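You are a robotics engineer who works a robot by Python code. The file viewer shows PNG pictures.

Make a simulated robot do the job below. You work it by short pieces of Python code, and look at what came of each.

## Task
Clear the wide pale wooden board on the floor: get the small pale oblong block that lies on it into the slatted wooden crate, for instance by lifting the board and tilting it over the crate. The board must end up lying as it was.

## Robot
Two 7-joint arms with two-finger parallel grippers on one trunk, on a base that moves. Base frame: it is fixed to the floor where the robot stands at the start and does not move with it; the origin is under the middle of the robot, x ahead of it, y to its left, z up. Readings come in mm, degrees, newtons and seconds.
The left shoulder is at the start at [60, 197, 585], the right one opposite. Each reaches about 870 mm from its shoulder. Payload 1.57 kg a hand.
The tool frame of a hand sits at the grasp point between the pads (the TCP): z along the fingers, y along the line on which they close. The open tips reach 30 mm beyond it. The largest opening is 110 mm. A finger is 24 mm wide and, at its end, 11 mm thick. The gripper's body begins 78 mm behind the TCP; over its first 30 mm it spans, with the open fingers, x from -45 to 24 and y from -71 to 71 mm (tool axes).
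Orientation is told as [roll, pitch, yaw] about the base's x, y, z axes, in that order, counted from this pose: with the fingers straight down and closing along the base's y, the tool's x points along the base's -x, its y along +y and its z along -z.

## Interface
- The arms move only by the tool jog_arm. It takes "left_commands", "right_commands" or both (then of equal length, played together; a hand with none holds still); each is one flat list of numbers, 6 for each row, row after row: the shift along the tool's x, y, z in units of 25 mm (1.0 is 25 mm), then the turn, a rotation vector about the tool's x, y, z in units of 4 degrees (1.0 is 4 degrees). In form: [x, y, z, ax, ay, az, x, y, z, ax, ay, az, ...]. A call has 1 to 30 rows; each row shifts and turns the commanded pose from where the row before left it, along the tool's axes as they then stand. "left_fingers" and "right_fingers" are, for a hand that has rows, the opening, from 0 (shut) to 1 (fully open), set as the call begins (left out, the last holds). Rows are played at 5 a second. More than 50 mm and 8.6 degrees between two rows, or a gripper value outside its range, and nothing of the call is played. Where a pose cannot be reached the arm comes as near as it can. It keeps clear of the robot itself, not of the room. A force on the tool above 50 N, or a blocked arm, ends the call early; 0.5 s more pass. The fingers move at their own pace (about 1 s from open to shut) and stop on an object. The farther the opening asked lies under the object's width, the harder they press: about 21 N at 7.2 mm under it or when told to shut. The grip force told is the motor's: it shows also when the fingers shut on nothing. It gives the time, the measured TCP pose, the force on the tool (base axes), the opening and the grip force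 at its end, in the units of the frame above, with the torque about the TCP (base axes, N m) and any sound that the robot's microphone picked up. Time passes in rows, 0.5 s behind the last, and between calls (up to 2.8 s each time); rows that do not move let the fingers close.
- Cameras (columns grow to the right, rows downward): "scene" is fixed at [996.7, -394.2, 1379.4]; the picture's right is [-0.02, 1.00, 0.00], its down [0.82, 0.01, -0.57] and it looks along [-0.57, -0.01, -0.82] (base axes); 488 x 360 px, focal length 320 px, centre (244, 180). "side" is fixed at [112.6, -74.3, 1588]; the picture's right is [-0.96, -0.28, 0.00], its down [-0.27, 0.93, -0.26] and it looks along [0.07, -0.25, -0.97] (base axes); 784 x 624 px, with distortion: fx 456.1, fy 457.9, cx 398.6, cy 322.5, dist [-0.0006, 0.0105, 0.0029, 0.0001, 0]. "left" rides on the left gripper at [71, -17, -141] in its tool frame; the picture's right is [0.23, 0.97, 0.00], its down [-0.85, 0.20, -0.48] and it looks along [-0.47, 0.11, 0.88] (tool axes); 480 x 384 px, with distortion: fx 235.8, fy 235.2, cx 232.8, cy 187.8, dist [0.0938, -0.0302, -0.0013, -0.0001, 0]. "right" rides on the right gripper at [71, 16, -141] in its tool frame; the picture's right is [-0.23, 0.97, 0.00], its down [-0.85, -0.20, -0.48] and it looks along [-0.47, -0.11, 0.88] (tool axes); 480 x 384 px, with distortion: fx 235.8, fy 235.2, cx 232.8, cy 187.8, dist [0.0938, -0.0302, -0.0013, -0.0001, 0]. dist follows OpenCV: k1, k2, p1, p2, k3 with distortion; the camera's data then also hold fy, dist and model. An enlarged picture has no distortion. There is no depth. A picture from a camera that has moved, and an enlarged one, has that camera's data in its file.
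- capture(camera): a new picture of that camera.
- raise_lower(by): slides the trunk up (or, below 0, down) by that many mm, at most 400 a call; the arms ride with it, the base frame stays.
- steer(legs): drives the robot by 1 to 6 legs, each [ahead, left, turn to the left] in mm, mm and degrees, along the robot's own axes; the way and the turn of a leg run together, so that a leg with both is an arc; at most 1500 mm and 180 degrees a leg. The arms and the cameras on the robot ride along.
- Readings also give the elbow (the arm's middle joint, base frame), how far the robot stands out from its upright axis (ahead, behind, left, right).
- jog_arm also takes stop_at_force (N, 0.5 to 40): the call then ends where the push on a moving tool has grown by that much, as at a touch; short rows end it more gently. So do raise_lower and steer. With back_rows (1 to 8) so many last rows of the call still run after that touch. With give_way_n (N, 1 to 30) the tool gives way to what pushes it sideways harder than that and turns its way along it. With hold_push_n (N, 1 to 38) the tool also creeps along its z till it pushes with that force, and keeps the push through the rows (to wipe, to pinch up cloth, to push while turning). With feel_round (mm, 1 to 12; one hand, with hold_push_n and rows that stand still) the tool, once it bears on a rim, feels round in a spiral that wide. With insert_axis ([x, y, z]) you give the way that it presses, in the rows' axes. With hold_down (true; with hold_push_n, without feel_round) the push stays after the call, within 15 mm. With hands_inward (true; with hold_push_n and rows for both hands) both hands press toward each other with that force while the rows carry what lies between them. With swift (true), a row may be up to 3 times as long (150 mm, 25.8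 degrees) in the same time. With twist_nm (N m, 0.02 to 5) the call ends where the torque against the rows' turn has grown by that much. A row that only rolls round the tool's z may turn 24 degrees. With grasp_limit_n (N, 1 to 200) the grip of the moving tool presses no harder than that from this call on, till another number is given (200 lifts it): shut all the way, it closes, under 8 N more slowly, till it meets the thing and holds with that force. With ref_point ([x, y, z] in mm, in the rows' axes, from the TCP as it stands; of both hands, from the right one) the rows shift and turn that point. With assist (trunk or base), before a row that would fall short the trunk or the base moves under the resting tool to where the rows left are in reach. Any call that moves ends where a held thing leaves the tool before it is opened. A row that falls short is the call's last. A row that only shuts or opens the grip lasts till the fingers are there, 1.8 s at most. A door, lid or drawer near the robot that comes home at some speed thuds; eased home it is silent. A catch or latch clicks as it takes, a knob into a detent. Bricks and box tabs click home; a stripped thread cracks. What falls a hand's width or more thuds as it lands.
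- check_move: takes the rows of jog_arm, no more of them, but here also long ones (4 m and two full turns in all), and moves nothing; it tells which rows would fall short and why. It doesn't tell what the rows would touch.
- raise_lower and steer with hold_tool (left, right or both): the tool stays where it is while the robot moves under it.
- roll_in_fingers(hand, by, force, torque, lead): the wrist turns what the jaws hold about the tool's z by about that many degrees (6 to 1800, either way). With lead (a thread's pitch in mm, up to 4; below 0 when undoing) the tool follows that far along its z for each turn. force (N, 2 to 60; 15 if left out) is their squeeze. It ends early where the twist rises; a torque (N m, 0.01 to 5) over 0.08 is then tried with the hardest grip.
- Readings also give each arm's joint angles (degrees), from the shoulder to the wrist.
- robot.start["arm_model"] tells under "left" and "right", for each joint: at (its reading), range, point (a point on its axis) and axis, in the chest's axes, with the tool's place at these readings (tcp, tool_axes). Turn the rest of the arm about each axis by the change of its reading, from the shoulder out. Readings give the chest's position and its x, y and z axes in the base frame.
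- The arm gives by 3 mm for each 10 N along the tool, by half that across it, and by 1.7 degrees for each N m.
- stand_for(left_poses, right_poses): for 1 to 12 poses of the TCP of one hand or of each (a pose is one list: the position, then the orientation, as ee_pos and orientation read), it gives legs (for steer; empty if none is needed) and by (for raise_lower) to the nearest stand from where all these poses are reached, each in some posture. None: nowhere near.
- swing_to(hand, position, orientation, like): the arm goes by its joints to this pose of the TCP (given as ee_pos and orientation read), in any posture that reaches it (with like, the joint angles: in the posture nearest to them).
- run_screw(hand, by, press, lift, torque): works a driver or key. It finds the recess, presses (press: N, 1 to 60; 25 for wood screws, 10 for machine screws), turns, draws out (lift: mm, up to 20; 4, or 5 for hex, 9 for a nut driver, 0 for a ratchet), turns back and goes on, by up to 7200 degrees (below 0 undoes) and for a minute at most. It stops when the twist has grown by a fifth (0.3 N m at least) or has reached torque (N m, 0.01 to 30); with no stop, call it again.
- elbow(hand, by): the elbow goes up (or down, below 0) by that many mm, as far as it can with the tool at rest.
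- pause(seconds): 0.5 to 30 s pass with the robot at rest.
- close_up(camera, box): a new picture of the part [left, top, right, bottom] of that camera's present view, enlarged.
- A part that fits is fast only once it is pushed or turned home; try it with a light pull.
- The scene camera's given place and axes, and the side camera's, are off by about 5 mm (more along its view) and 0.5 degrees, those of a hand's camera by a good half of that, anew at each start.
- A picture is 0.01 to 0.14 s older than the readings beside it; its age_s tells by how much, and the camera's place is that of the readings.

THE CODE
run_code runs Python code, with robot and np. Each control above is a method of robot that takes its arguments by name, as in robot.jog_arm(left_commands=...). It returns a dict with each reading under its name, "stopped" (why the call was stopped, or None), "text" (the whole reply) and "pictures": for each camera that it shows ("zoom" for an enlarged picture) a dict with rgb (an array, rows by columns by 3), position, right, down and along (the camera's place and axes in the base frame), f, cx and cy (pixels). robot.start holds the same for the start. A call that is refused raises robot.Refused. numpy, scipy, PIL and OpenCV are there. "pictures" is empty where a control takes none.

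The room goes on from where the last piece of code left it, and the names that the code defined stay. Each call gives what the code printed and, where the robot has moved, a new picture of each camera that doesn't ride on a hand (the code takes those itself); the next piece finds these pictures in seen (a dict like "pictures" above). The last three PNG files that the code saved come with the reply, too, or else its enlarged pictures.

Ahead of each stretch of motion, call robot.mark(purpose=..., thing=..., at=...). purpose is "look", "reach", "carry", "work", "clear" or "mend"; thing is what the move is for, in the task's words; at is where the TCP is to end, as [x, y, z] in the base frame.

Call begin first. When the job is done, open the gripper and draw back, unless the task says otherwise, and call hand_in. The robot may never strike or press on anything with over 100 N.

Request:
begin()

```text
The code runs in /workdir/runs/start0.
time_s: 0.0
left_ee_pos: [538.0, 336.8, 214.3]
left_orientation: [0.0, 0.1, -0.1]
left_ft_force: [0.1, -0.9, -0.6]
left_ft_torque: [-0.01, 0.04, 0.01]
left_grip_width: 110.0
left_grasp_force: 0.2
left_joint angles: [16.9, 62.9, 0.8, 82.5, -1.3, 34.5, -15.5]
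left_elbow: [343.7, 282.5, 693.5]
right_ee_pos: [439.2, -96.8, 199.0]
right_orientation: [-0.1, 0.1, 0.0]
right_ft_force: [-0.2, -0.4, 0.5]
right_ft_torque: [-0.05, -0.03, 0.02]
right_grip_width: 110.1
right_grasp_force: 0.0
right_joint angles: [-11.2, 55.1, 4.1, 109.7, -12.7, 15.5, 25.8]
right_elbow: [330.9, -139.7, 733.9]
trunk travel left (down, up): [-80.0, 910.0]
robot x, y, heading: [-3.3, 0.7, 0.1]
stands out: [590.0, 289.0, 408.0, 275.0]
chest position: [1.1, 1.9, 583.5]
chest axes: [[1.0, 0.0, -0.0028], [0.0, 1.0, -0.001], [0.0028, 0.001, 1.0]]
at 0 s; pictures: scene, side
```

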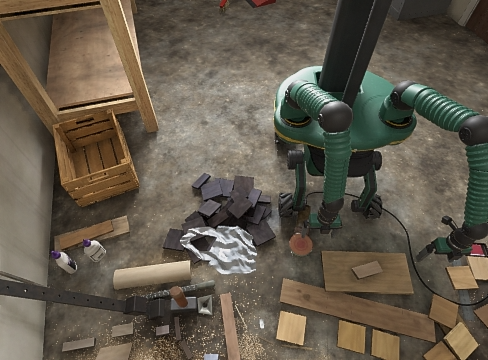

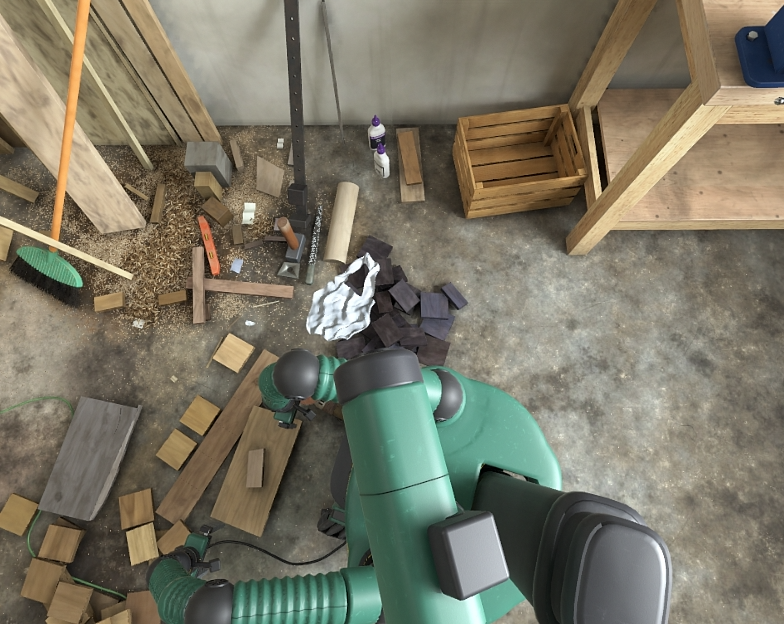

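```python
import json
print(robot.start.keys())
for k,v in robot.start.items():
    if k not in ('pictures',): print(k, v)
for c,p in robot.start['pictures'].items():
    print(c,{k:v for k,v in p.items() if k!='rgb'})
from PIL import Image
z1=robot.close_up(camera='scene',box=[290,215,450,335])
z2=robot.close_up(camera='side',box=[170,380,360,560])
z3=robot.close_up(camera='side',box=[430,80,630,250])
for i,z in enumerate([z1,z2,z3]):
    p=z['pictures']['zoom']; print({k:v for k,v in p.items() if k!='rgb'}, p['rgb'].shape)
    Image.fromarray(p['rgb']).save(f'z{i}.png')
```

```text
dict_keys(['stopped', 'text', 'time_s', 'left_ee_pos', 'left_orientation', 'left_ft_force', 'left_ft_torque', 'left_grip_width', 'left_grasp_force', 'left_joint angles', 'left_elbow', 'right_ee_pos', 'right_orientation', 'right_ft_force', 'right_ft_torque', 'right_grip_width', 'right_grasp_force', 'right_joint angles', 'right_elbow', 'trunk travel left (down, up)', 'robot x, y, heading', 'stands out', 'chest position', 'chest axes', 'pictures', 'arm_model'])
stopped None
text time_s: 0.0
left_ee_pos: [538.0, 336.8, 214.3]
left_orientation: [0.0, 0.1, -0.1]
left_ft_force: [0.1, -0.9, -0.6]
left_ft_torque: [-0.01, 0.04, 0.01]
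left_grip_width: 110.0
left_grasp_force: 0.2
left_joint angles: [16.9, 62.9, 0.8, 82.5, -1.3, 34.5, -15.5]
left_elbow: [343.7, 282.5, 693.5]
right_ee_pos: [439.2, -96.8, 199.0]
right_orientation: [-0.1, 0.1, 0.0]
right_ft_force: [-0.2, -0.4, 0.5]
right_ft_torque: [-0.05, -0.03, 0.02]
right_grip_width: 110.1
right_grasp_force: 0.0
right_joint angles: [-11.2, 55.1, 4.1, 109.7, -12.7, 15.5, 25.8]
right_elbow: [330.9, -139.7, 733.9]
trunk travel left (down, up): [-80.0, 910.0]
robot x, y, heading: [-3.3, 0.7, 0.1]
stands out: [590.0, 289.0, 408.0, 275.0]
chest position: [1.1, 1.9, 583.5]
chest axes: [[1.0, 0.0, -0.0028], [0.0, 1.0, -0.001], [0.0028, 0.001, 1.0]]
time_s 0.0
left_ee_pos [538.0, 336.8, 214.3]
left_orientation [0.0, 0.1, -0.1]
left_ft_force [0.1, -0.9, -0.6]
left_ft_torque [-0.01, 0.04, 0.01]
left_grip_width 110.0
left_grasp_force 0.2
left_joint angles [16.9, 62.9, 0.8, 82.5, -1.3, 34.5, -15.5]
left_elbow [343.7, 282.5, 693.5]
right_ee_pos [439.2, -96.8, 199.0]
right_orientation [-0.1, 0.1, 0.0]
right_ft_force [-0.2, -0.4, 0.5]
right_ft_torque [-0.05, -0.03, 0.02]
right_grip_width 110.1
right_grasp_force 0.0
right_joint angles [-11.2, 55.1, 4.1, 109.7, -12.7, 15.5, 25.8]
right_elbow [330.9, -139.7, 733.9]
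trunk travel left (down, up) [-80.0, 910.0]
robot x, y, heading [-3.3, 0.7, 0.1]
stands out [590.0, 289.0, 408.0, 275.0]
chest position [1.1, 1.9, 583.5]
chest axes [[1.0, 0.0, -0.0028], [0.0, 1.0, -0.001], [0.0028, 0.001, 1.0]]
arm_model {'left': {'at': [16.9, 62.86, 0.84, 82.52, -1.27, 34.52, -15.47], 'range': [[-129.0, 129.0], [-18.0, 155.0], [-147.0, 147.0], [2.0, 147.0], [-164.0, 164.0], [-115.0, 115.0], [-172.0, 172.0]], 'point': [[58.6, 196.7, -98.7], [58.4, 196.6, 1.3], [137.6, 220.7, 44.1], [338.2, 281.1, 112.3], [420.5, 304.7, 51.2], [536.2, 336.6, -121.5], [536.5, 336.7, -191.5]], 'axis': [[-0.0028, -0.001, 1.0], [-0.2907, 0.9568, 0.0001], [-0.8502, -0.2582, -0.4587], [-0.2842, 0.9587, -0.0129], [-0.55, -0.1521, 0.8212], [-0.2668, 0.9638, -0.0002], [-0.0046, -0.0011, 1.0]], 'slides': [False, False, False, False, False, False, False], 'tcp': [537.3, 336.9, -364.5], 'tool_axes': [[-1.0, -0.0001, -0.0046], [-0.0001, 1.0, 0.0011], [0.0046, 0.0011, -1.0]]}, 'right': {'at': [-11.18, 55.13, 4.08, 109.71, -12.74, 15.49, 25.81], 'range': [[-129.0, 129.0], [-18.0, 155.0], [-147.0, 147.0], [2.0, 147.0], [-164.0, 164.0], [-115.0, 115.0], [-172.0, 172.0]], 'point': [[58.6, -197.7, -99.1], [58.4, -197.8, 0.9], [133.2, -183.0, 54.4], [327.3, -142.1, 150.3], [385.0, -123.0, 64.4], [436.5, -98.4, -138.1], [436.8, -98.3, -208.1]], 'axis': [[0.0028, 0.001, -1.0], [-0.1939, 0.981, 0.0004], [0.8033, 0.1586, 0.5741], [-0.2335, 0.9706, 0.0587], [0.2449, 0.1172, -0.9624], [-0.4354, 0.9002, -0.0012], [0.0047, 0.0009, -1.0]], 'slides': [False, False, False, False, False, False, False], 'tcp': [437.6, -98.1, -381.1], 'tool_axes': [[-1.0, 0.0, -0.0047], [0.0, 1.0, 0.0009], [0.0047, 0.0009, -1.0]]}}
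scene {'position': array([ 996.7, -394.2, 1379.4]), 'right': array([-0.0182,  0.9998,  0.    ]), 'down': array([ 0.8236,  0.015 , -0.567 ]), 'along': array([-0.5669, -0.0103, -0.8237]), 'f': 319.5, 'cx': 244.0, 'cy': 180.0, 'age_s': 0.083}
right {'position': array([367.7, -80.6, 340.2]), 'right': array([2.268e-01, 9.739e-01, 2.000e-04]), 'down': array([ 0.8565, -0.1995,  0.4761]), 'along': array([ 0.4637, -0.1078, -0.8794]), 'f': 235.8, 'cx': 232.8, 'cy': 187.8, 'fy': 235.2, 'dist': array([ 0.0938, -0.0302, -0.0013, -0.0001,  0.    ]), 'model': 'radial', 'age_s': 0.028}
left {'position': array([465.6, 321.2, 357.1]), 'right': array([-0.2272,  0.9738, -0.001 ]), 'down': array([0.8552, 0.1999, 0.4783]), 'along': array([ 0.4659,  0.1077, -0.8782]), 'f': 235.8, 'cx': 232.8, 'cy': 187.8, 'fy': 235.2, 'dist': array([ 0.0938, -0.0302, -0.0013, -0.0001,  0.    ]), 'model': 'radial', 'age_s': 0.025}
side {'position': array([ 112.6,  -74.3, 1588. ]), 'right': array([-0.9595, -0.2818,  0.    ]), 'down': array([-0.2722,  0.9268, -0.2587]), 'along': array([ 0.0729, -0.2482, -0.966 ]), 'f': 456.1, 'cx': 398.6, 'cy': 322.5, 'fy': 457.9, 'dist': array([-0.0006,  0.0105,  0.0029,  0.0001,  0.    ]), 'model': 'radial', 'age_s': 0.069}
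{'position': array([ 996.7, -394.2, 1379.4]), 'right': array([-0.0182,  0.9998,  0.    ]), 'down': array([ 0.8236,  0.015 , -0.567 ]), 'along': array([-0.5669, -0.0103, -0.8237]), 'f': 958.5, 'cx': -134.0, 'cy': -105.0, 'age_s': 0.083} (360, 488, 3)
{'position': array([ 112.6,  -74.3, 1588. ]), 'right': array([-0.9595, -0.2818,  0.    ]), 'down': array([-0.2722,  0.9268, -0.2587]), 'along': array([ 0.0729, -0.2482, -0.966 ]), 'f': 1608.9, 'cx': 862.5, 'cy': -200.7, 'age_s': 0.069} (630, 784, 3)
{'position': array([ 112.6,  -74.3, 1588. ]), 'right': array([-0.9595, -0.2818,  0.    ]), 'down': array([-0.2722,  0.9268, -0.2587]), 'along': array([ 0.0729, -0.2482, -0.966 ]), 'f': 1688.0, 'cx': -94.6, 'cy': 897.5, 'age_s': 0.069} (630, 784, 3)
at 0 s; pictures: z0.png, z1.png, z2.png
```

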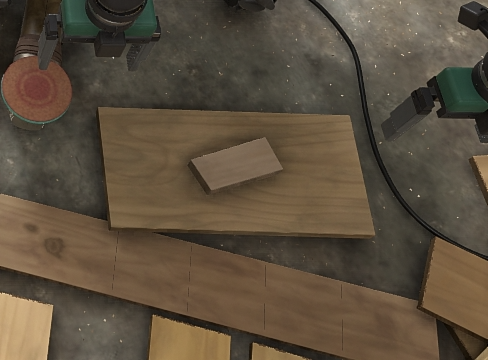

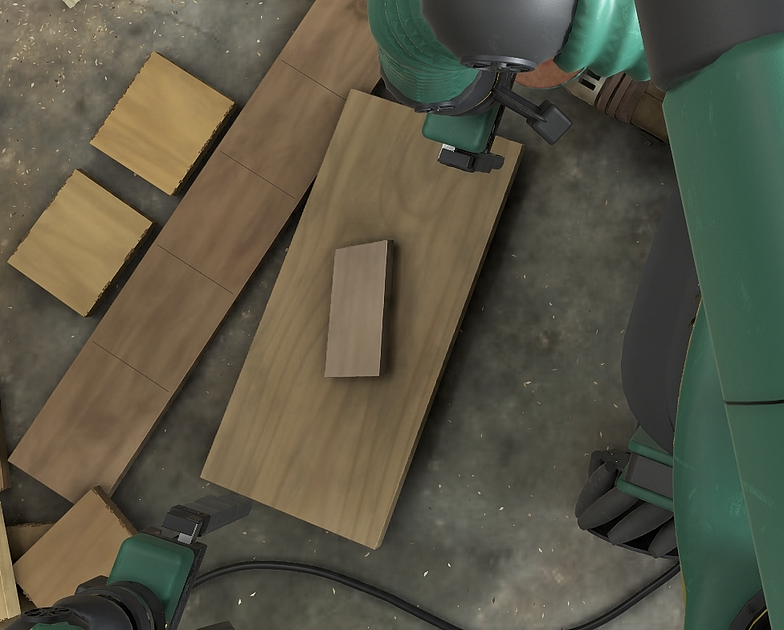

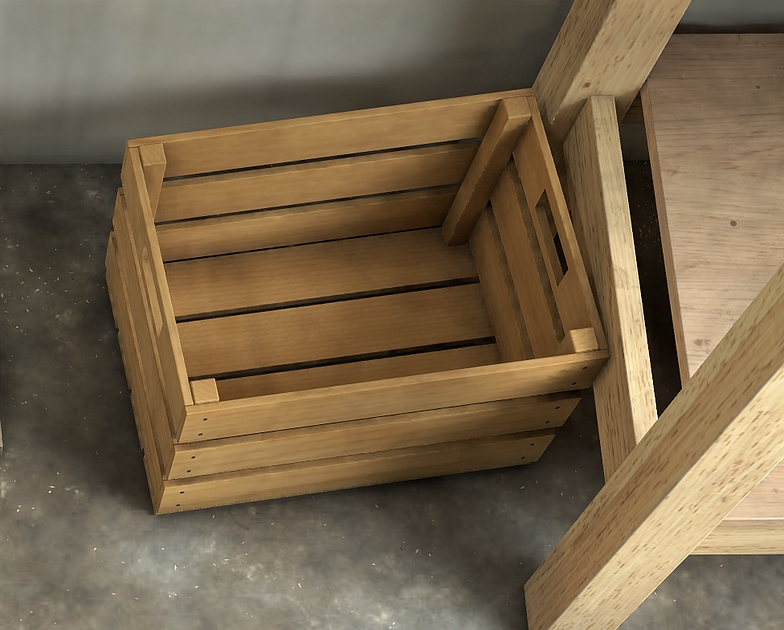

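```python
import cv2
def ray(p,u,v):
    if 'dist' in p:
        K=np.array([[p['f'],0,p['cx']],[0,p.get('fy',p['f']),p['cy']],[0,0,1]])
        x,y=cv2.undistortPoints(np.array([[[u,v]]],float),K,np.array(p['dist'],float))[0,0]
    else:
        x,y=(u-p['cx'])/p['f'],(v-p['cy'])/p['f']
    d=x*np.array(p['right'])+y*np.array(p['down'])+np.array(p['along'])
    return np.array(p['position'],float),d/np.linalg.norm(d)
def onz(p,u,v,z=0):
    o,d=ray(p,u,v); return o+d*(z-o[2])/d[2]
def tri(*obs):
    A=np.zeros((3,3));b=np.zeros(3);R=[]
    for p,u,v in obs:
        o,d=ray(p,u,v);M=np.eye(3)-np.outer(d,d);A+=M;b+=M@o;R.append((o,M))
    X=np.linalg.solve(A,b)
    return X.round(1),[round(float(np.linalg.norm(M@(X-o))),1) for o,M in R]
def proj(p,X):
    q=np.array(X,float)-p['position']; c=np.array([q@p['right'],q@p['down'],q@p['along']])
    K=np.array([[p['f'],0,p['cx']],[0,p.get('fy',p['f']),p['cy']],[0,0,1]])
    return cv2.projectPoints(c[None],np.zeros(3),np.zeros(3),K,np.array(p.get('dist',np.zeros(5)),float))[0][0,0]
A=robot.close_up(camera='scene',box=[338,247,398,291])['pictures']['zoom']
B=robot.close_up(camera='side',box=[206,428,306,508])['pictures']['zoom']
R0=robot.capture(camera='right')['pictures']['right']
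L0=robot.capture(camera='left')['pictures']['left']
Image.fromarray(A['rgb']).resize((976,720),Image.LANCZOS).save('a.png')
Image.fromarray(B['rgb']).save('b.png')
Image.fromarray(np.hstack([L0['rgb'],R0['rgb']])).resize((1920,768),Image.LANCZOS).save('c.png')
```

```text
at 0 s; pictures: a.png, b.png, c.png
```

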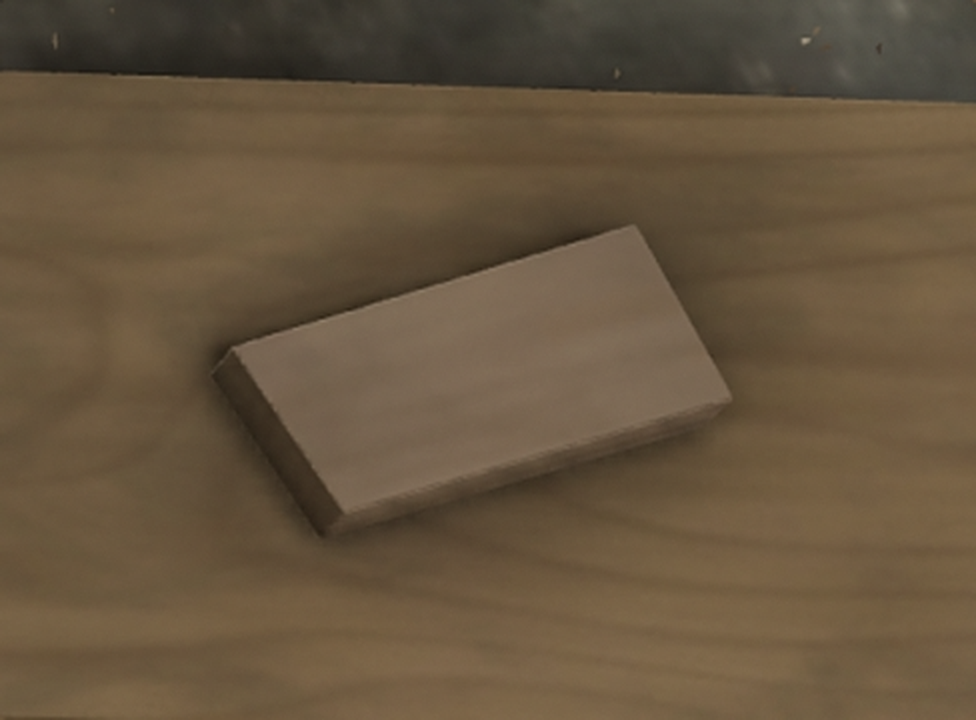

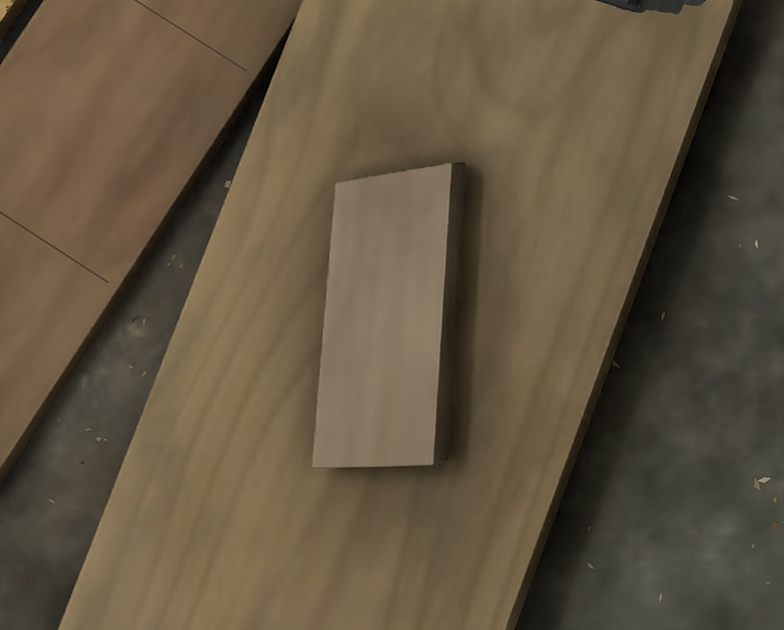

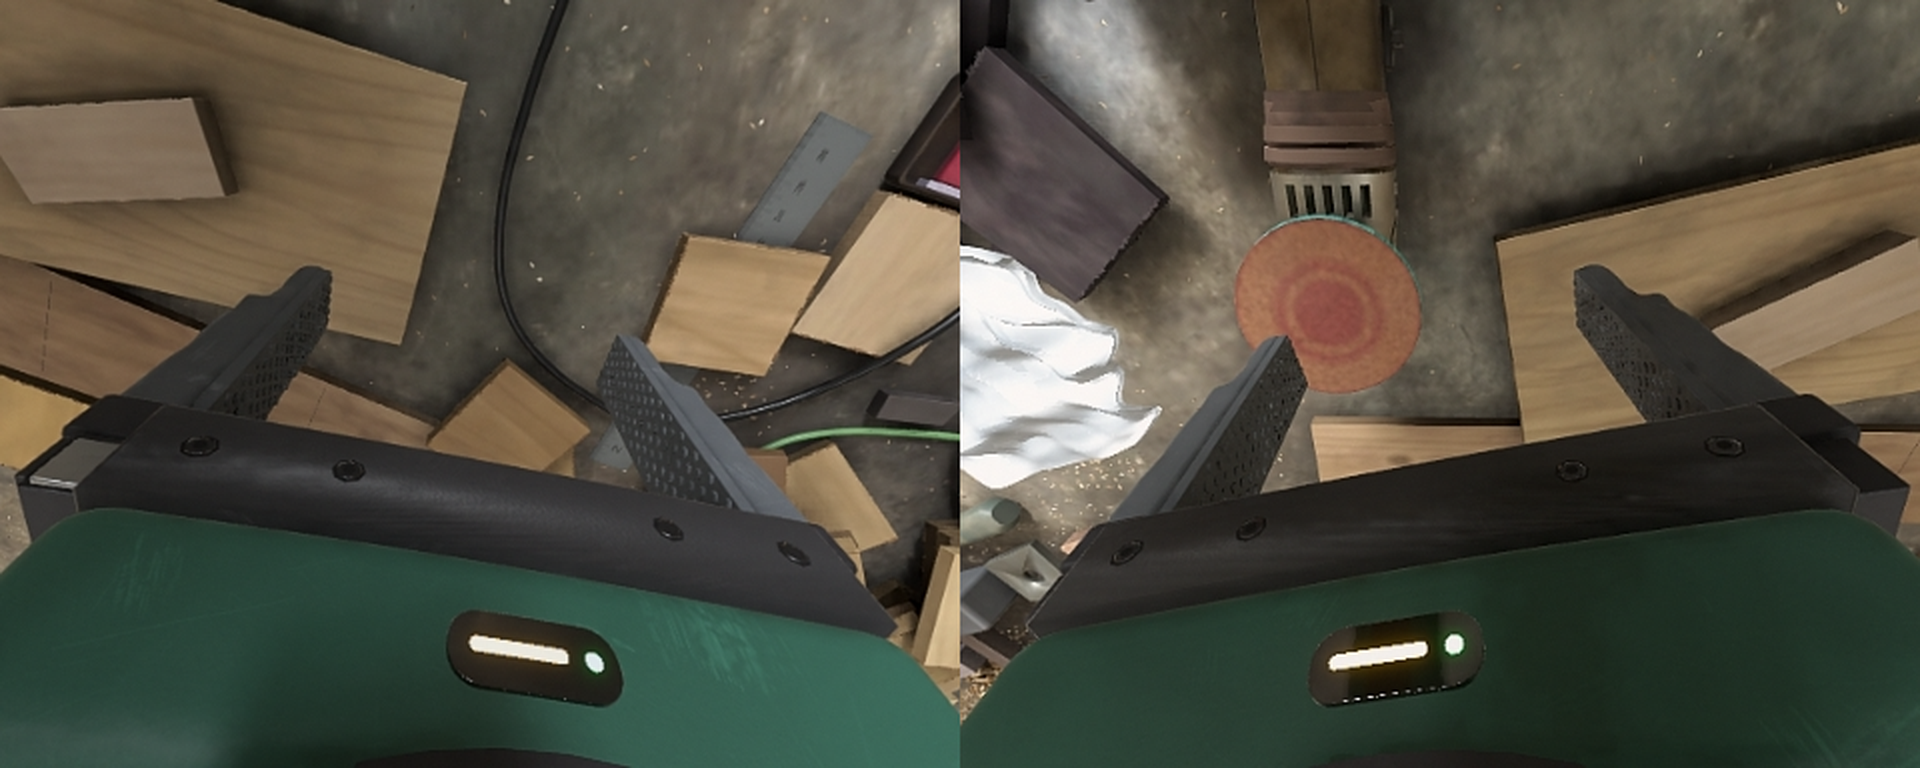

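```python
print('block')
print(tri((A,235/2,348/2),(B,452,163)))
print(tri((A,635/2,225/2),(B,433,464)), tri((A,635/2,225/2),(B,433,464),(L0,96,49)))
print(tri((A,732/2,399/2),(B,313,467)), tri((A,732/2,399/2),(B,313,467),(L0,112,97.5)))
print(tri((A,343/2,513/2),(B,336,183)), tri((A,343/2,513/2),(B,336,183),(L0,16.5,101.5)))
Z0,Z1,Z2=[z['pictures']['zoom'] for z in (z1,z2,z3)]
print('board')
print(tri((Z0,98,107),(Z1,522,143)),tri((Z0,98,107),(Z1,522,143),(R0,(1497-960)/2,120.5)))
print(tri((Z0,350,115),(Z1,379,548)),tri((Z0,350,115),(Z1,379,548),(L0,233.5,42)))
print(tri((Z0,375,235),(Z1,201,477)),tri((Z0,375,235),(Z1,201,477),(L0,201,172)))
print(tri((Z0,110,227),(Z1,351,90)))
C=robot.close_up(camera='scene',box=[20,100,170,215])['pictures']['zoom']
Image.fromarray(C['rgb']).resize((976,720),Image.LANCZOS).save('a.png')
D=robot.close_up(camera='scene',box=[150,50,450,280])['pictures']['zoom']
Image.fromarray(D['rgb']).resize((976,720),Image.LANCZOS).save('b.png')
E=robot.close_up(camera='side',box=[280,170,680,490])['pictures']['zoom']
Image.fromarray(E['rgb']).save('c.png')
print(C['rgb'].shape,D['rgb'].shape,E['rgb'].shape)
```

```text
block
(array([529.3,  56.9,  53.1]), [0.4, 0.4])
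(array([494.5, 168.8,  53.5]), [1.1, 1.1]) (array([494.7, 171.6,  46.8]), [3.1, 2.1, 2.4])
(array([540.8, 183.6,  53.5]), [1.0, 1.0]) (array([541.3, 186.6,  47.1]), [3.1, 1.9, 2.7])
(array([572.2,  77.5,  53.3]), [0.9, 0.9]) (array([573.2,  79.6,  47.3]), [3.2, 1.4, 2.8])
board
(array([444.3, -60.2,  32. ]), [0.3, 0.3]) (array([444.5, -57.4,  32.3]), [3.1, 2.5, 5.6])
(array([449.1, 310. ,  30.1]), [0.3, 0.3]) (array([449.7, 314.5,  23.4]), [3.2, 3.2, 4.5])
(array([622.9, 298.5,  31.5]), [0.9, 0.9]) (array([623.8, 303.1,  25.7]), [3.8, 2.8, 5.0])
(array([618.2, -62.3,  28.5]), [1.7, 1.7])
(360, 488, 3) (360, 488, 3) (630, 784, 3)
at 0 s; pictures: a.png, b.png, c.png
```

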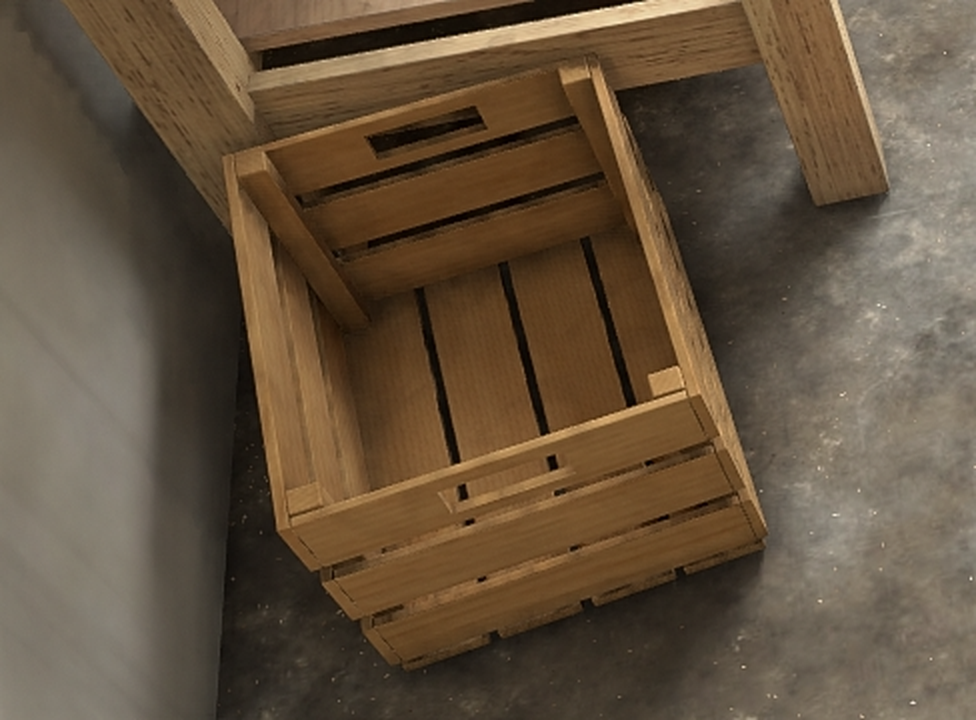

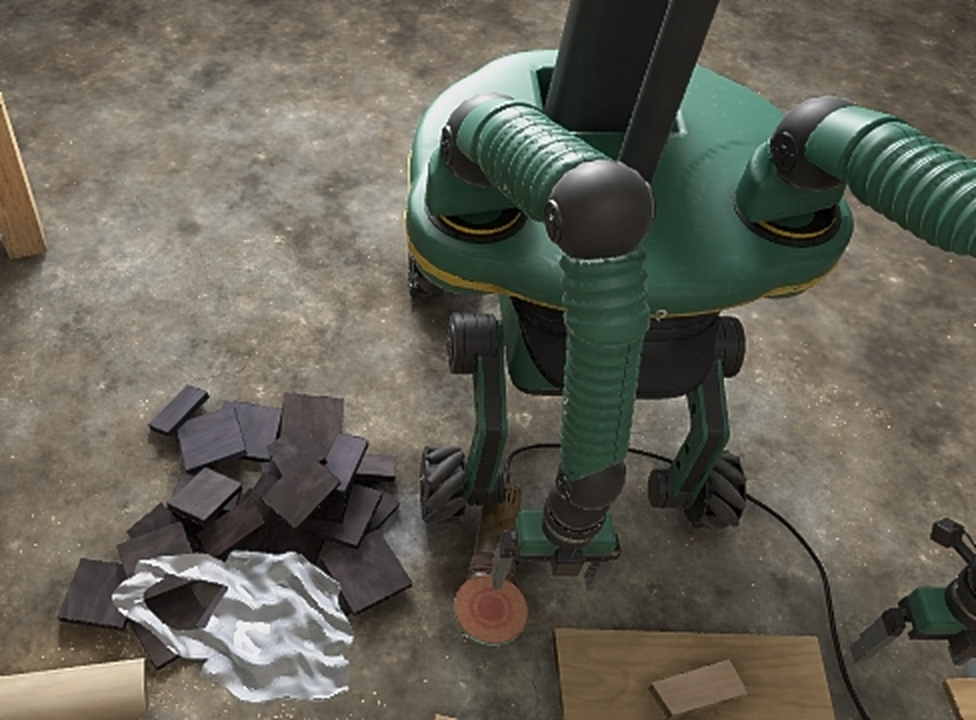

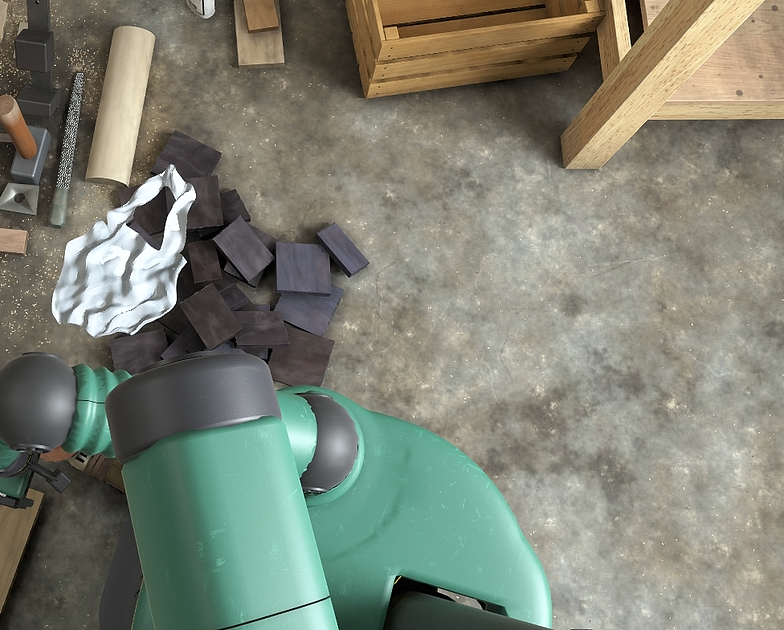

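```python
for a,b in [((223,156),(533,89)),((597,56),(609,356)),((700,394),(186,412)),((277,530),(128,140)),((767,545),(156,515))]:
    print(tri((C,a[0]/2,a[1]/2),(Z2,*b)))
print('leg',onz(C,817/2,206/2),onz(C,888/2,193/2),onz(E,563,168),onz(E,599,168))
print('pile',[onz(E,*q,10).round() for q in [(370,264),(333,222),(343,290),(335,341),(320,387),(222,152),(176,131)]])
print('pile',[onz(D,q[0]/2,q[1]/2,10).round() for q in [(190,386),(150,425),(285,394),(343,399),(397,456),(398,510),(411,588)]])
print('wheels',[onz(D,q[0]/2,q[1]/2,50).round() for q in [(421,485),(445,485),(720,488),(746,488),(425,275)]])
print('grinder',[onz(D,q[0]/2,q[1]/2,30).round() for q in [(490,610),(512,490),(510,460),(550,445),(660,460),(750,497)]])
F=robot.close_up(camera='scene',box=[265,160,405,265])['pictures']['zoom']
Image.fromarray(F['rgb']).resize((976,720),Image.LANCZOS).save('a.png')
S=robot.capture(camera='side')['pictures']['side']; Sc=robot.capture(camera='scene')['pictures']['scene']
def grid(p,s,name):
    im=cv2.resize(p['rgb'],None,fx=s,fy=s,interpolation=cv2.INTER_CUBIC)
    for x in range(-1400,1201,200):
        for y in range(-1400,1001,200):
            q=np.array([x,y,0])-p['position']
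            if q@p['along']<100: continue
            u,v=proj(p,[x,y,0])*s
            if 0<=u<im.shape[1] and 0<=v<im.shape[0]:
                cv2.circle(im,(int(u),int(v)),3,(255,0,0),-1); cv2.putText(im,f'{x//100},{y//100}',(int(u)+3,int(v)-3),0,0.4,(255,255,0),1)
    Image.fromarray(im).save(name)
grid(S,1.6,'b.png');grid(Sc,2.5,'c.png')
```

```text
(array([ -141. , -1391.2,   196.2]), [0.2, 0.2])
(array([ -265.1, -1118.1,   195.1]), [1.6, 1.6])
(array([  99.8, -946. ,  202.6]), [0.9, 0.9])
(array([  224.5, -1219.4,   199.7]), [0.3, 0.3])
(array([  98.8, -951.4,   -3.8]), [0.2, 0.2])
leg [-275.79816367 -979.94167918    0.        ] [-293.39990374 -916.58918682    0.        ] [-3.00019147e+02 -9.14221842e+02  2.27373675e-13] [-366.19235236 -933.65655721    0.        ]
pile [array([   8., -620.,   10.]), array([  95., -680.,   10.]), array([  44., -557.,   10.]), array([  34., -461.,   10.]), array([  38., -372.,   10.]), array([ 335., -758.,   10.]), array([ 432., -775.,   10.])]
pile [array([  15., -619.,   10.]), array([  95., -678.,   10.]), array([  29., -458.,   10.]), array([  37., -361.,   10.]), array([ 147., -274.,   10.]), array([ 246., -275.,   10.]), array([ 376., -260.,   10.])]
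wheels [array([ 224., -242.,   50.]), array([ 223., -205.,   50.]), array([221., 214.,  50.]), array([220., 254.,  50.]), array([-206., -217.,   50.])]
grinder [array([ 417., -150.,   30.]), array([218., -99.,  30.]), array([164., -97.,  30.]), array([135., -31.,  30.]), array([160., 140.,  30.]), array([224., 266.,  30.])]
at 0 s; pictures: a.png, b.png, c.png
```

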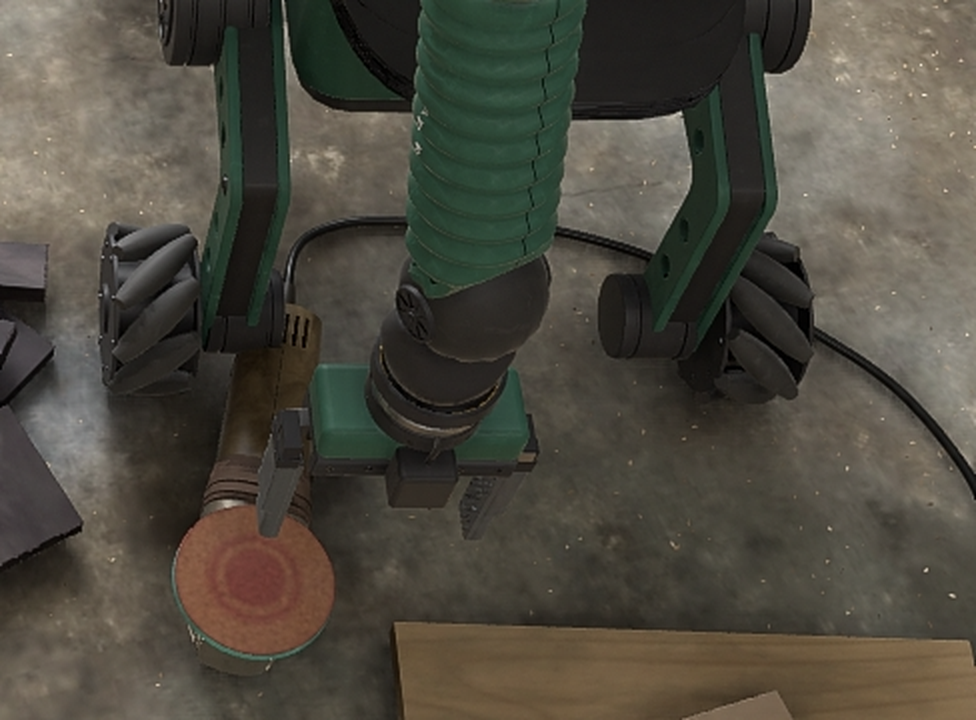

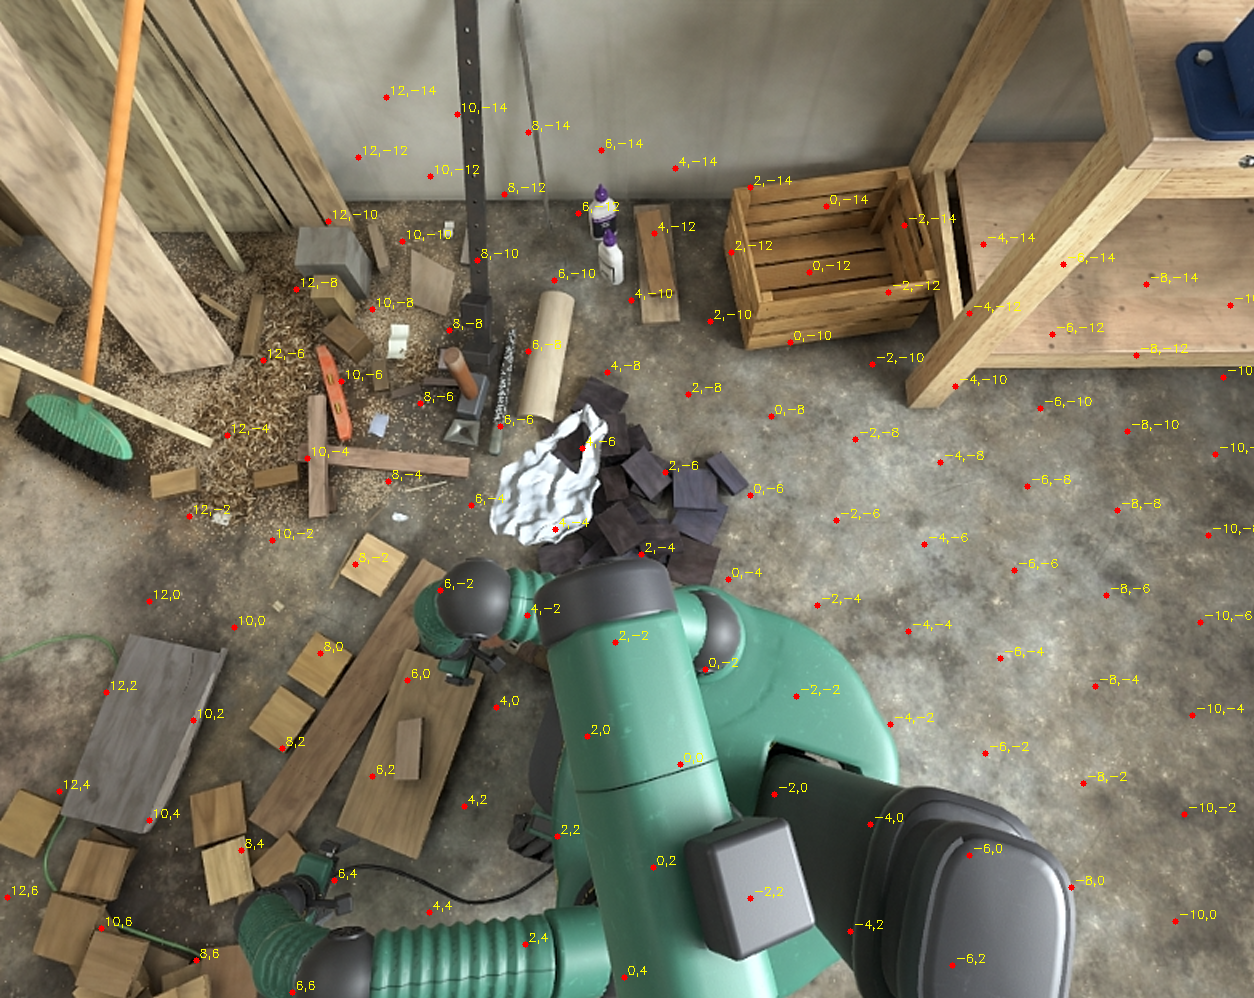

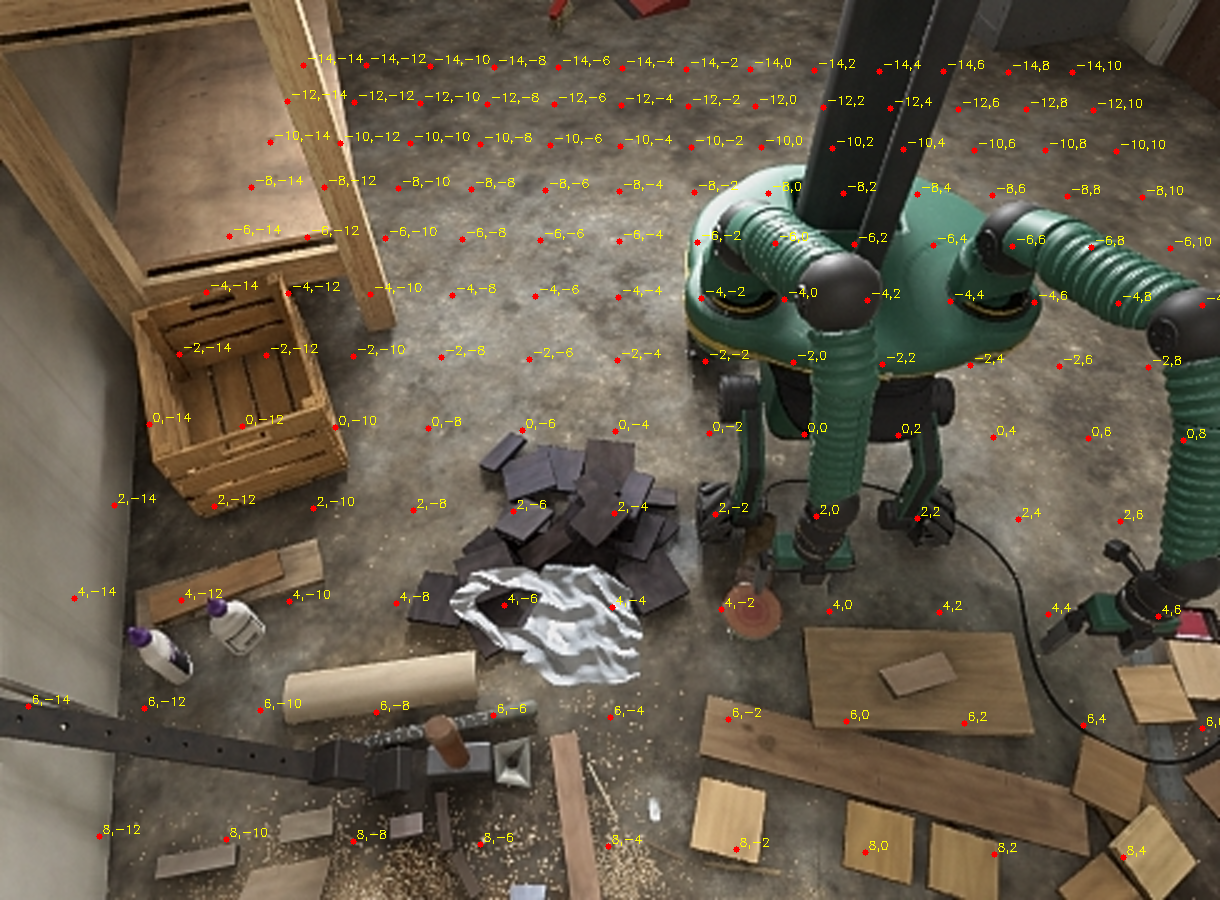

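```python
from scipy.spatial.transform import Rotation as Rot
from scipy.interpolate import CubicSpline, PchipInterpolator
RD=np.diag([-1.,1,-1])
def Rm(o): return Rot.from_euler('xyz',o,degrees=True).as_matrix()@RD
def rows_from(poses):
    out=[]
    for a,b in zip(poses[:-1],poses[1:]):
        Ra,Rb=Rm(a[3:]),Rm(b[3:])
        out+=list(Ra.T@(np.array(b[:3])-np.array(a[:3]))/25)+list(np.degrees(Rot.from_matrix(Ra.T@Rb).as_rotvec())/4)
    return [float(x) for x in out]
def ease(n,r=0.3):
    t=(np.arange(n)+.5)/n; v=np.minimum(1,np.minimum(t,1-t)/r); return np.r_[0,np.cumsum(v)/v.sum()]
def path(wps,n,r=0.3):
    W=np.array(wps,float)
    d=np.maximum(np.linalg.norm(np.diff(W[:,:3],axis=0),axis=1)/50,np.linalg.norm(np.diff(W[:,3:],axis=0),axis=1)/8.6)
    s=np.r_[0,np.cumsum(d)]/d.sum()
    return PchipInterpolator(s,W)(ease(n,r))
def pose(r,h='right'): return list(r[h+'_ee_pos'])+list(r[h+'_orientation'])
def mx(rows):
    a=np.array(rows).reshape(-1,6); return np.linalg.norm(a[:,:3],axis=1).max()*25,np.linalg.norm(a[:,3:],axis=1).max()*4
last=robot.start
P=path([pose(last),[534,123,135,0,0,-73.2]],14)
rows=rows_from(P);print(mx(rows))
print(robot.check_move(right_commands=rows+[0,0,80/25,0,0,0])['text'])
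G=robot.close_up(camera='side',box=[560,0,784,260])['pictures']['zoom']
H=robot.close_up(camera='scene',box=[0,0,190,140])['pictures']['zoom']
Image.fromarray(G['rgb']).save('a.png');Image.fromarray(H['rgb']).resize((976,720),Image.LANCZOS).save('b.png')
for z in (750,800,850,900): print(z,onz(S,704,105,z).round(),onz(S,722,88,z).round())
```

```text
(np.float64(25.25915739923959), np.float64(7.462163259567003))
right hand would fall short: row 15 (row 15: the arm would meet the robot's body; short by 36.0 mm and 0.0 degrees; the last pose is in reach with the trunk moved by -50.0 mm; with assist the robot looks for a place from which the rows are in reach)
750 [-324. -947.  750.] [ -356. -1002.   750.]
800 [-298. -895.  800.] [-328. -947.  800.]
850 [-272. -843.  850.] [-300. -892.  850.]
900 [-246. -791.  900.] [-272. -836.  900.]
at 0 s; pictures: scene, side, a.png, b.png
```

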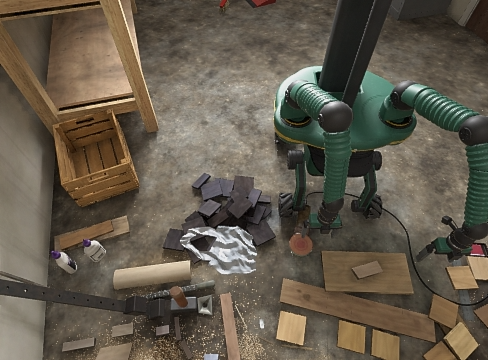

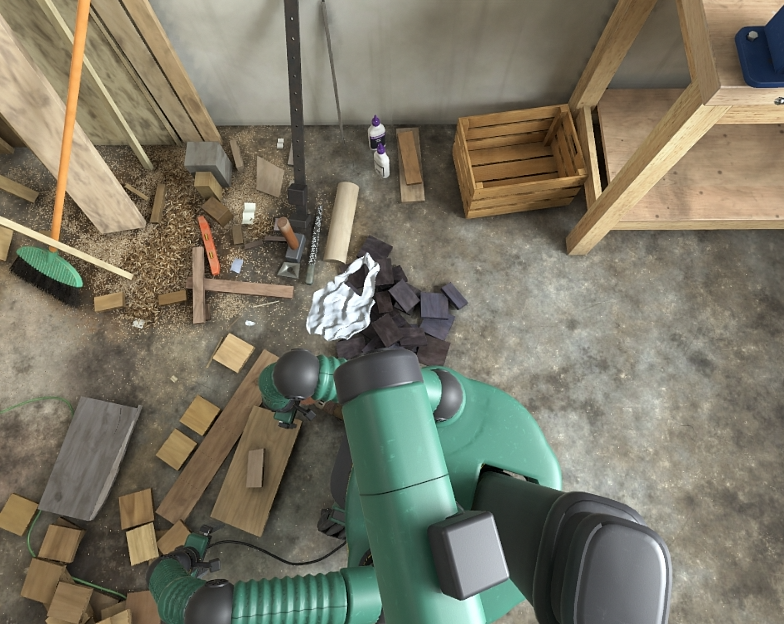

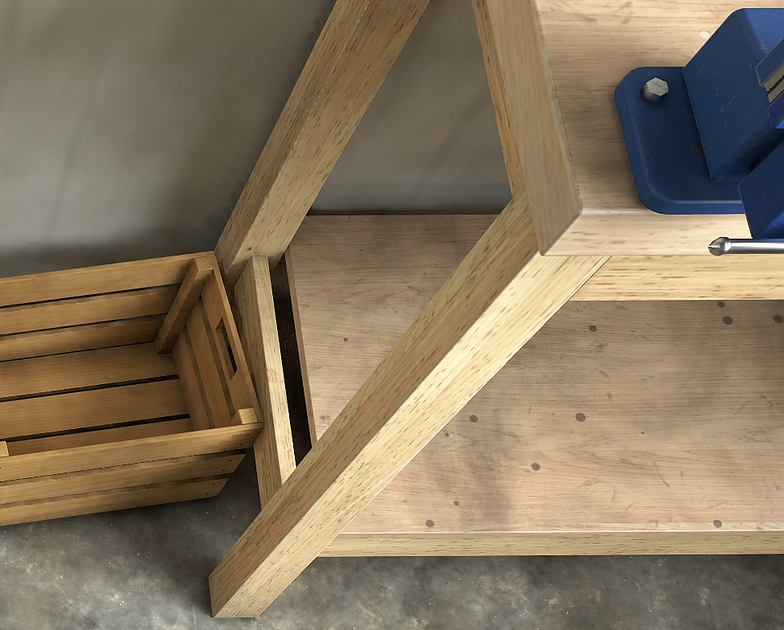

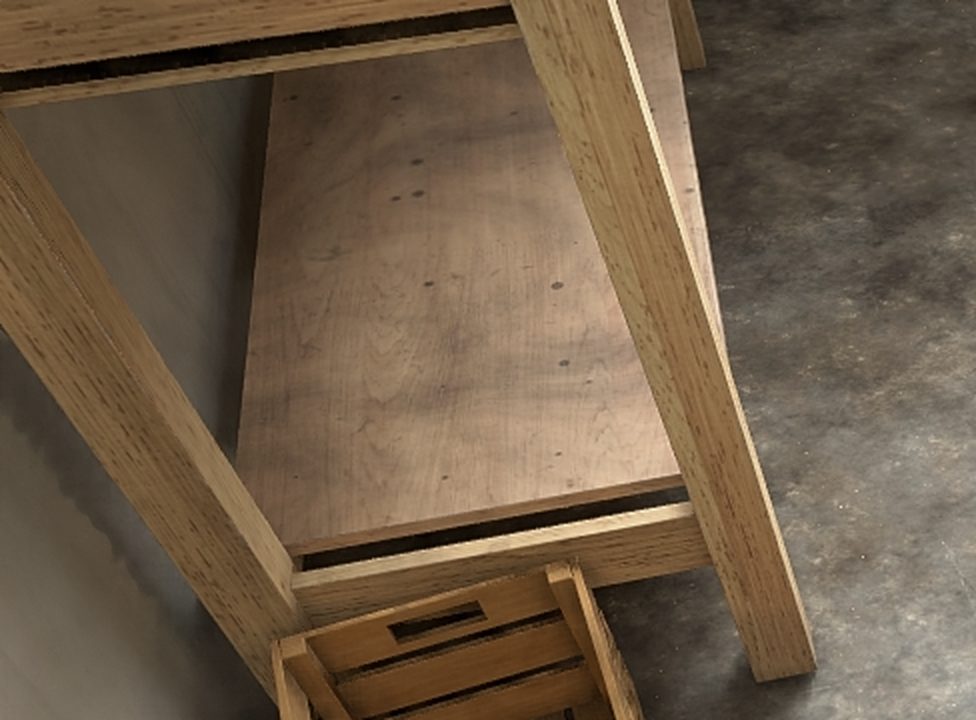

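```python
P=path([pose(last),[534,123,185,0,0,-73.2]],14)
rows=rows_from(P);print(mx(rows))
c=robot.check_move(right_commands=rows);print(c['text'])
if 'fall short:' not in c['text']:
    robot.mark(purpose='reach',thing='small pale oblong block',at=[534,123,60])
    last=robot.jog_arm(right_commands=rows,right_fingers=0.75);print(last['stopped'],pose(last))
    if not last['stopped']:
        last=robot.raise_lower(by=-70);print(last['text'])
    R1=robot.capture(camera='right')['pictures']['right'];L1=robot.capture(camera='left')['pictures']['left']
    Image.fromarray(R1['rgb']).resize((1440,1152),Image.LANCZOS).save('a.png')
    Image.fromarray(L1['rgb']).resize((960,768),Image.LANCZOS).save('b.png')
```

```text
(np.float64(24.443726494063494), np.float64(7.462163259567003))
every row is in reach
None [534.2, 120.9, 186.9, 0.1, 0.0, -73.1]
time_s: 6.2
left_ee_pos: [539.3, 337.5, 145.9]
left_orientation: [0.0, 0.1, -0.1]
left_ft_force: [-0.3, 0.3, 0.3]
left_ft_torque: [-0.02, -0.02, 0.03]
left_grip_width: 110.0
left_grasp_force: 0.1
left_joint angles: [16.8, 62.8, 0.7, 82.4, -1.0, 34.8, -15.6]
left_elbow: [339.1, 283.1, 628.1]
right_ee_pos: [534.8, 120.7, 116.9]
right_orientation: [0.1, 0.0, -73.1]
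right_ft_force: [-0.7, -0.4, -0.7]
right_ft_torque: [-0.01, 0.02, -0.01]
right_grip_width: 82.8
right_grasp_force: 0.0
right_joint angles: [-25.1, 80.7, 20.0, 51.4, -25.6, 51.2, 118.4]
right_elbow: [334.4, -55.6, 532.3]
trunk travel left (down, up): [-10.0, 980.0]
robot x, y, heading: [-3.3, 0.7, 0.1]
stands out: [594.0, 289.0, 409.0, 286.0]
chest position: [2.2, 1.4, 513.4]
chest axes: [[1.0, 0.0, -0.003], [0.0, 1.0, -0.0018], [0.003, 0.0018, 1.0]]
at 6 s; pictures: scene, side, a.png, b.png
```

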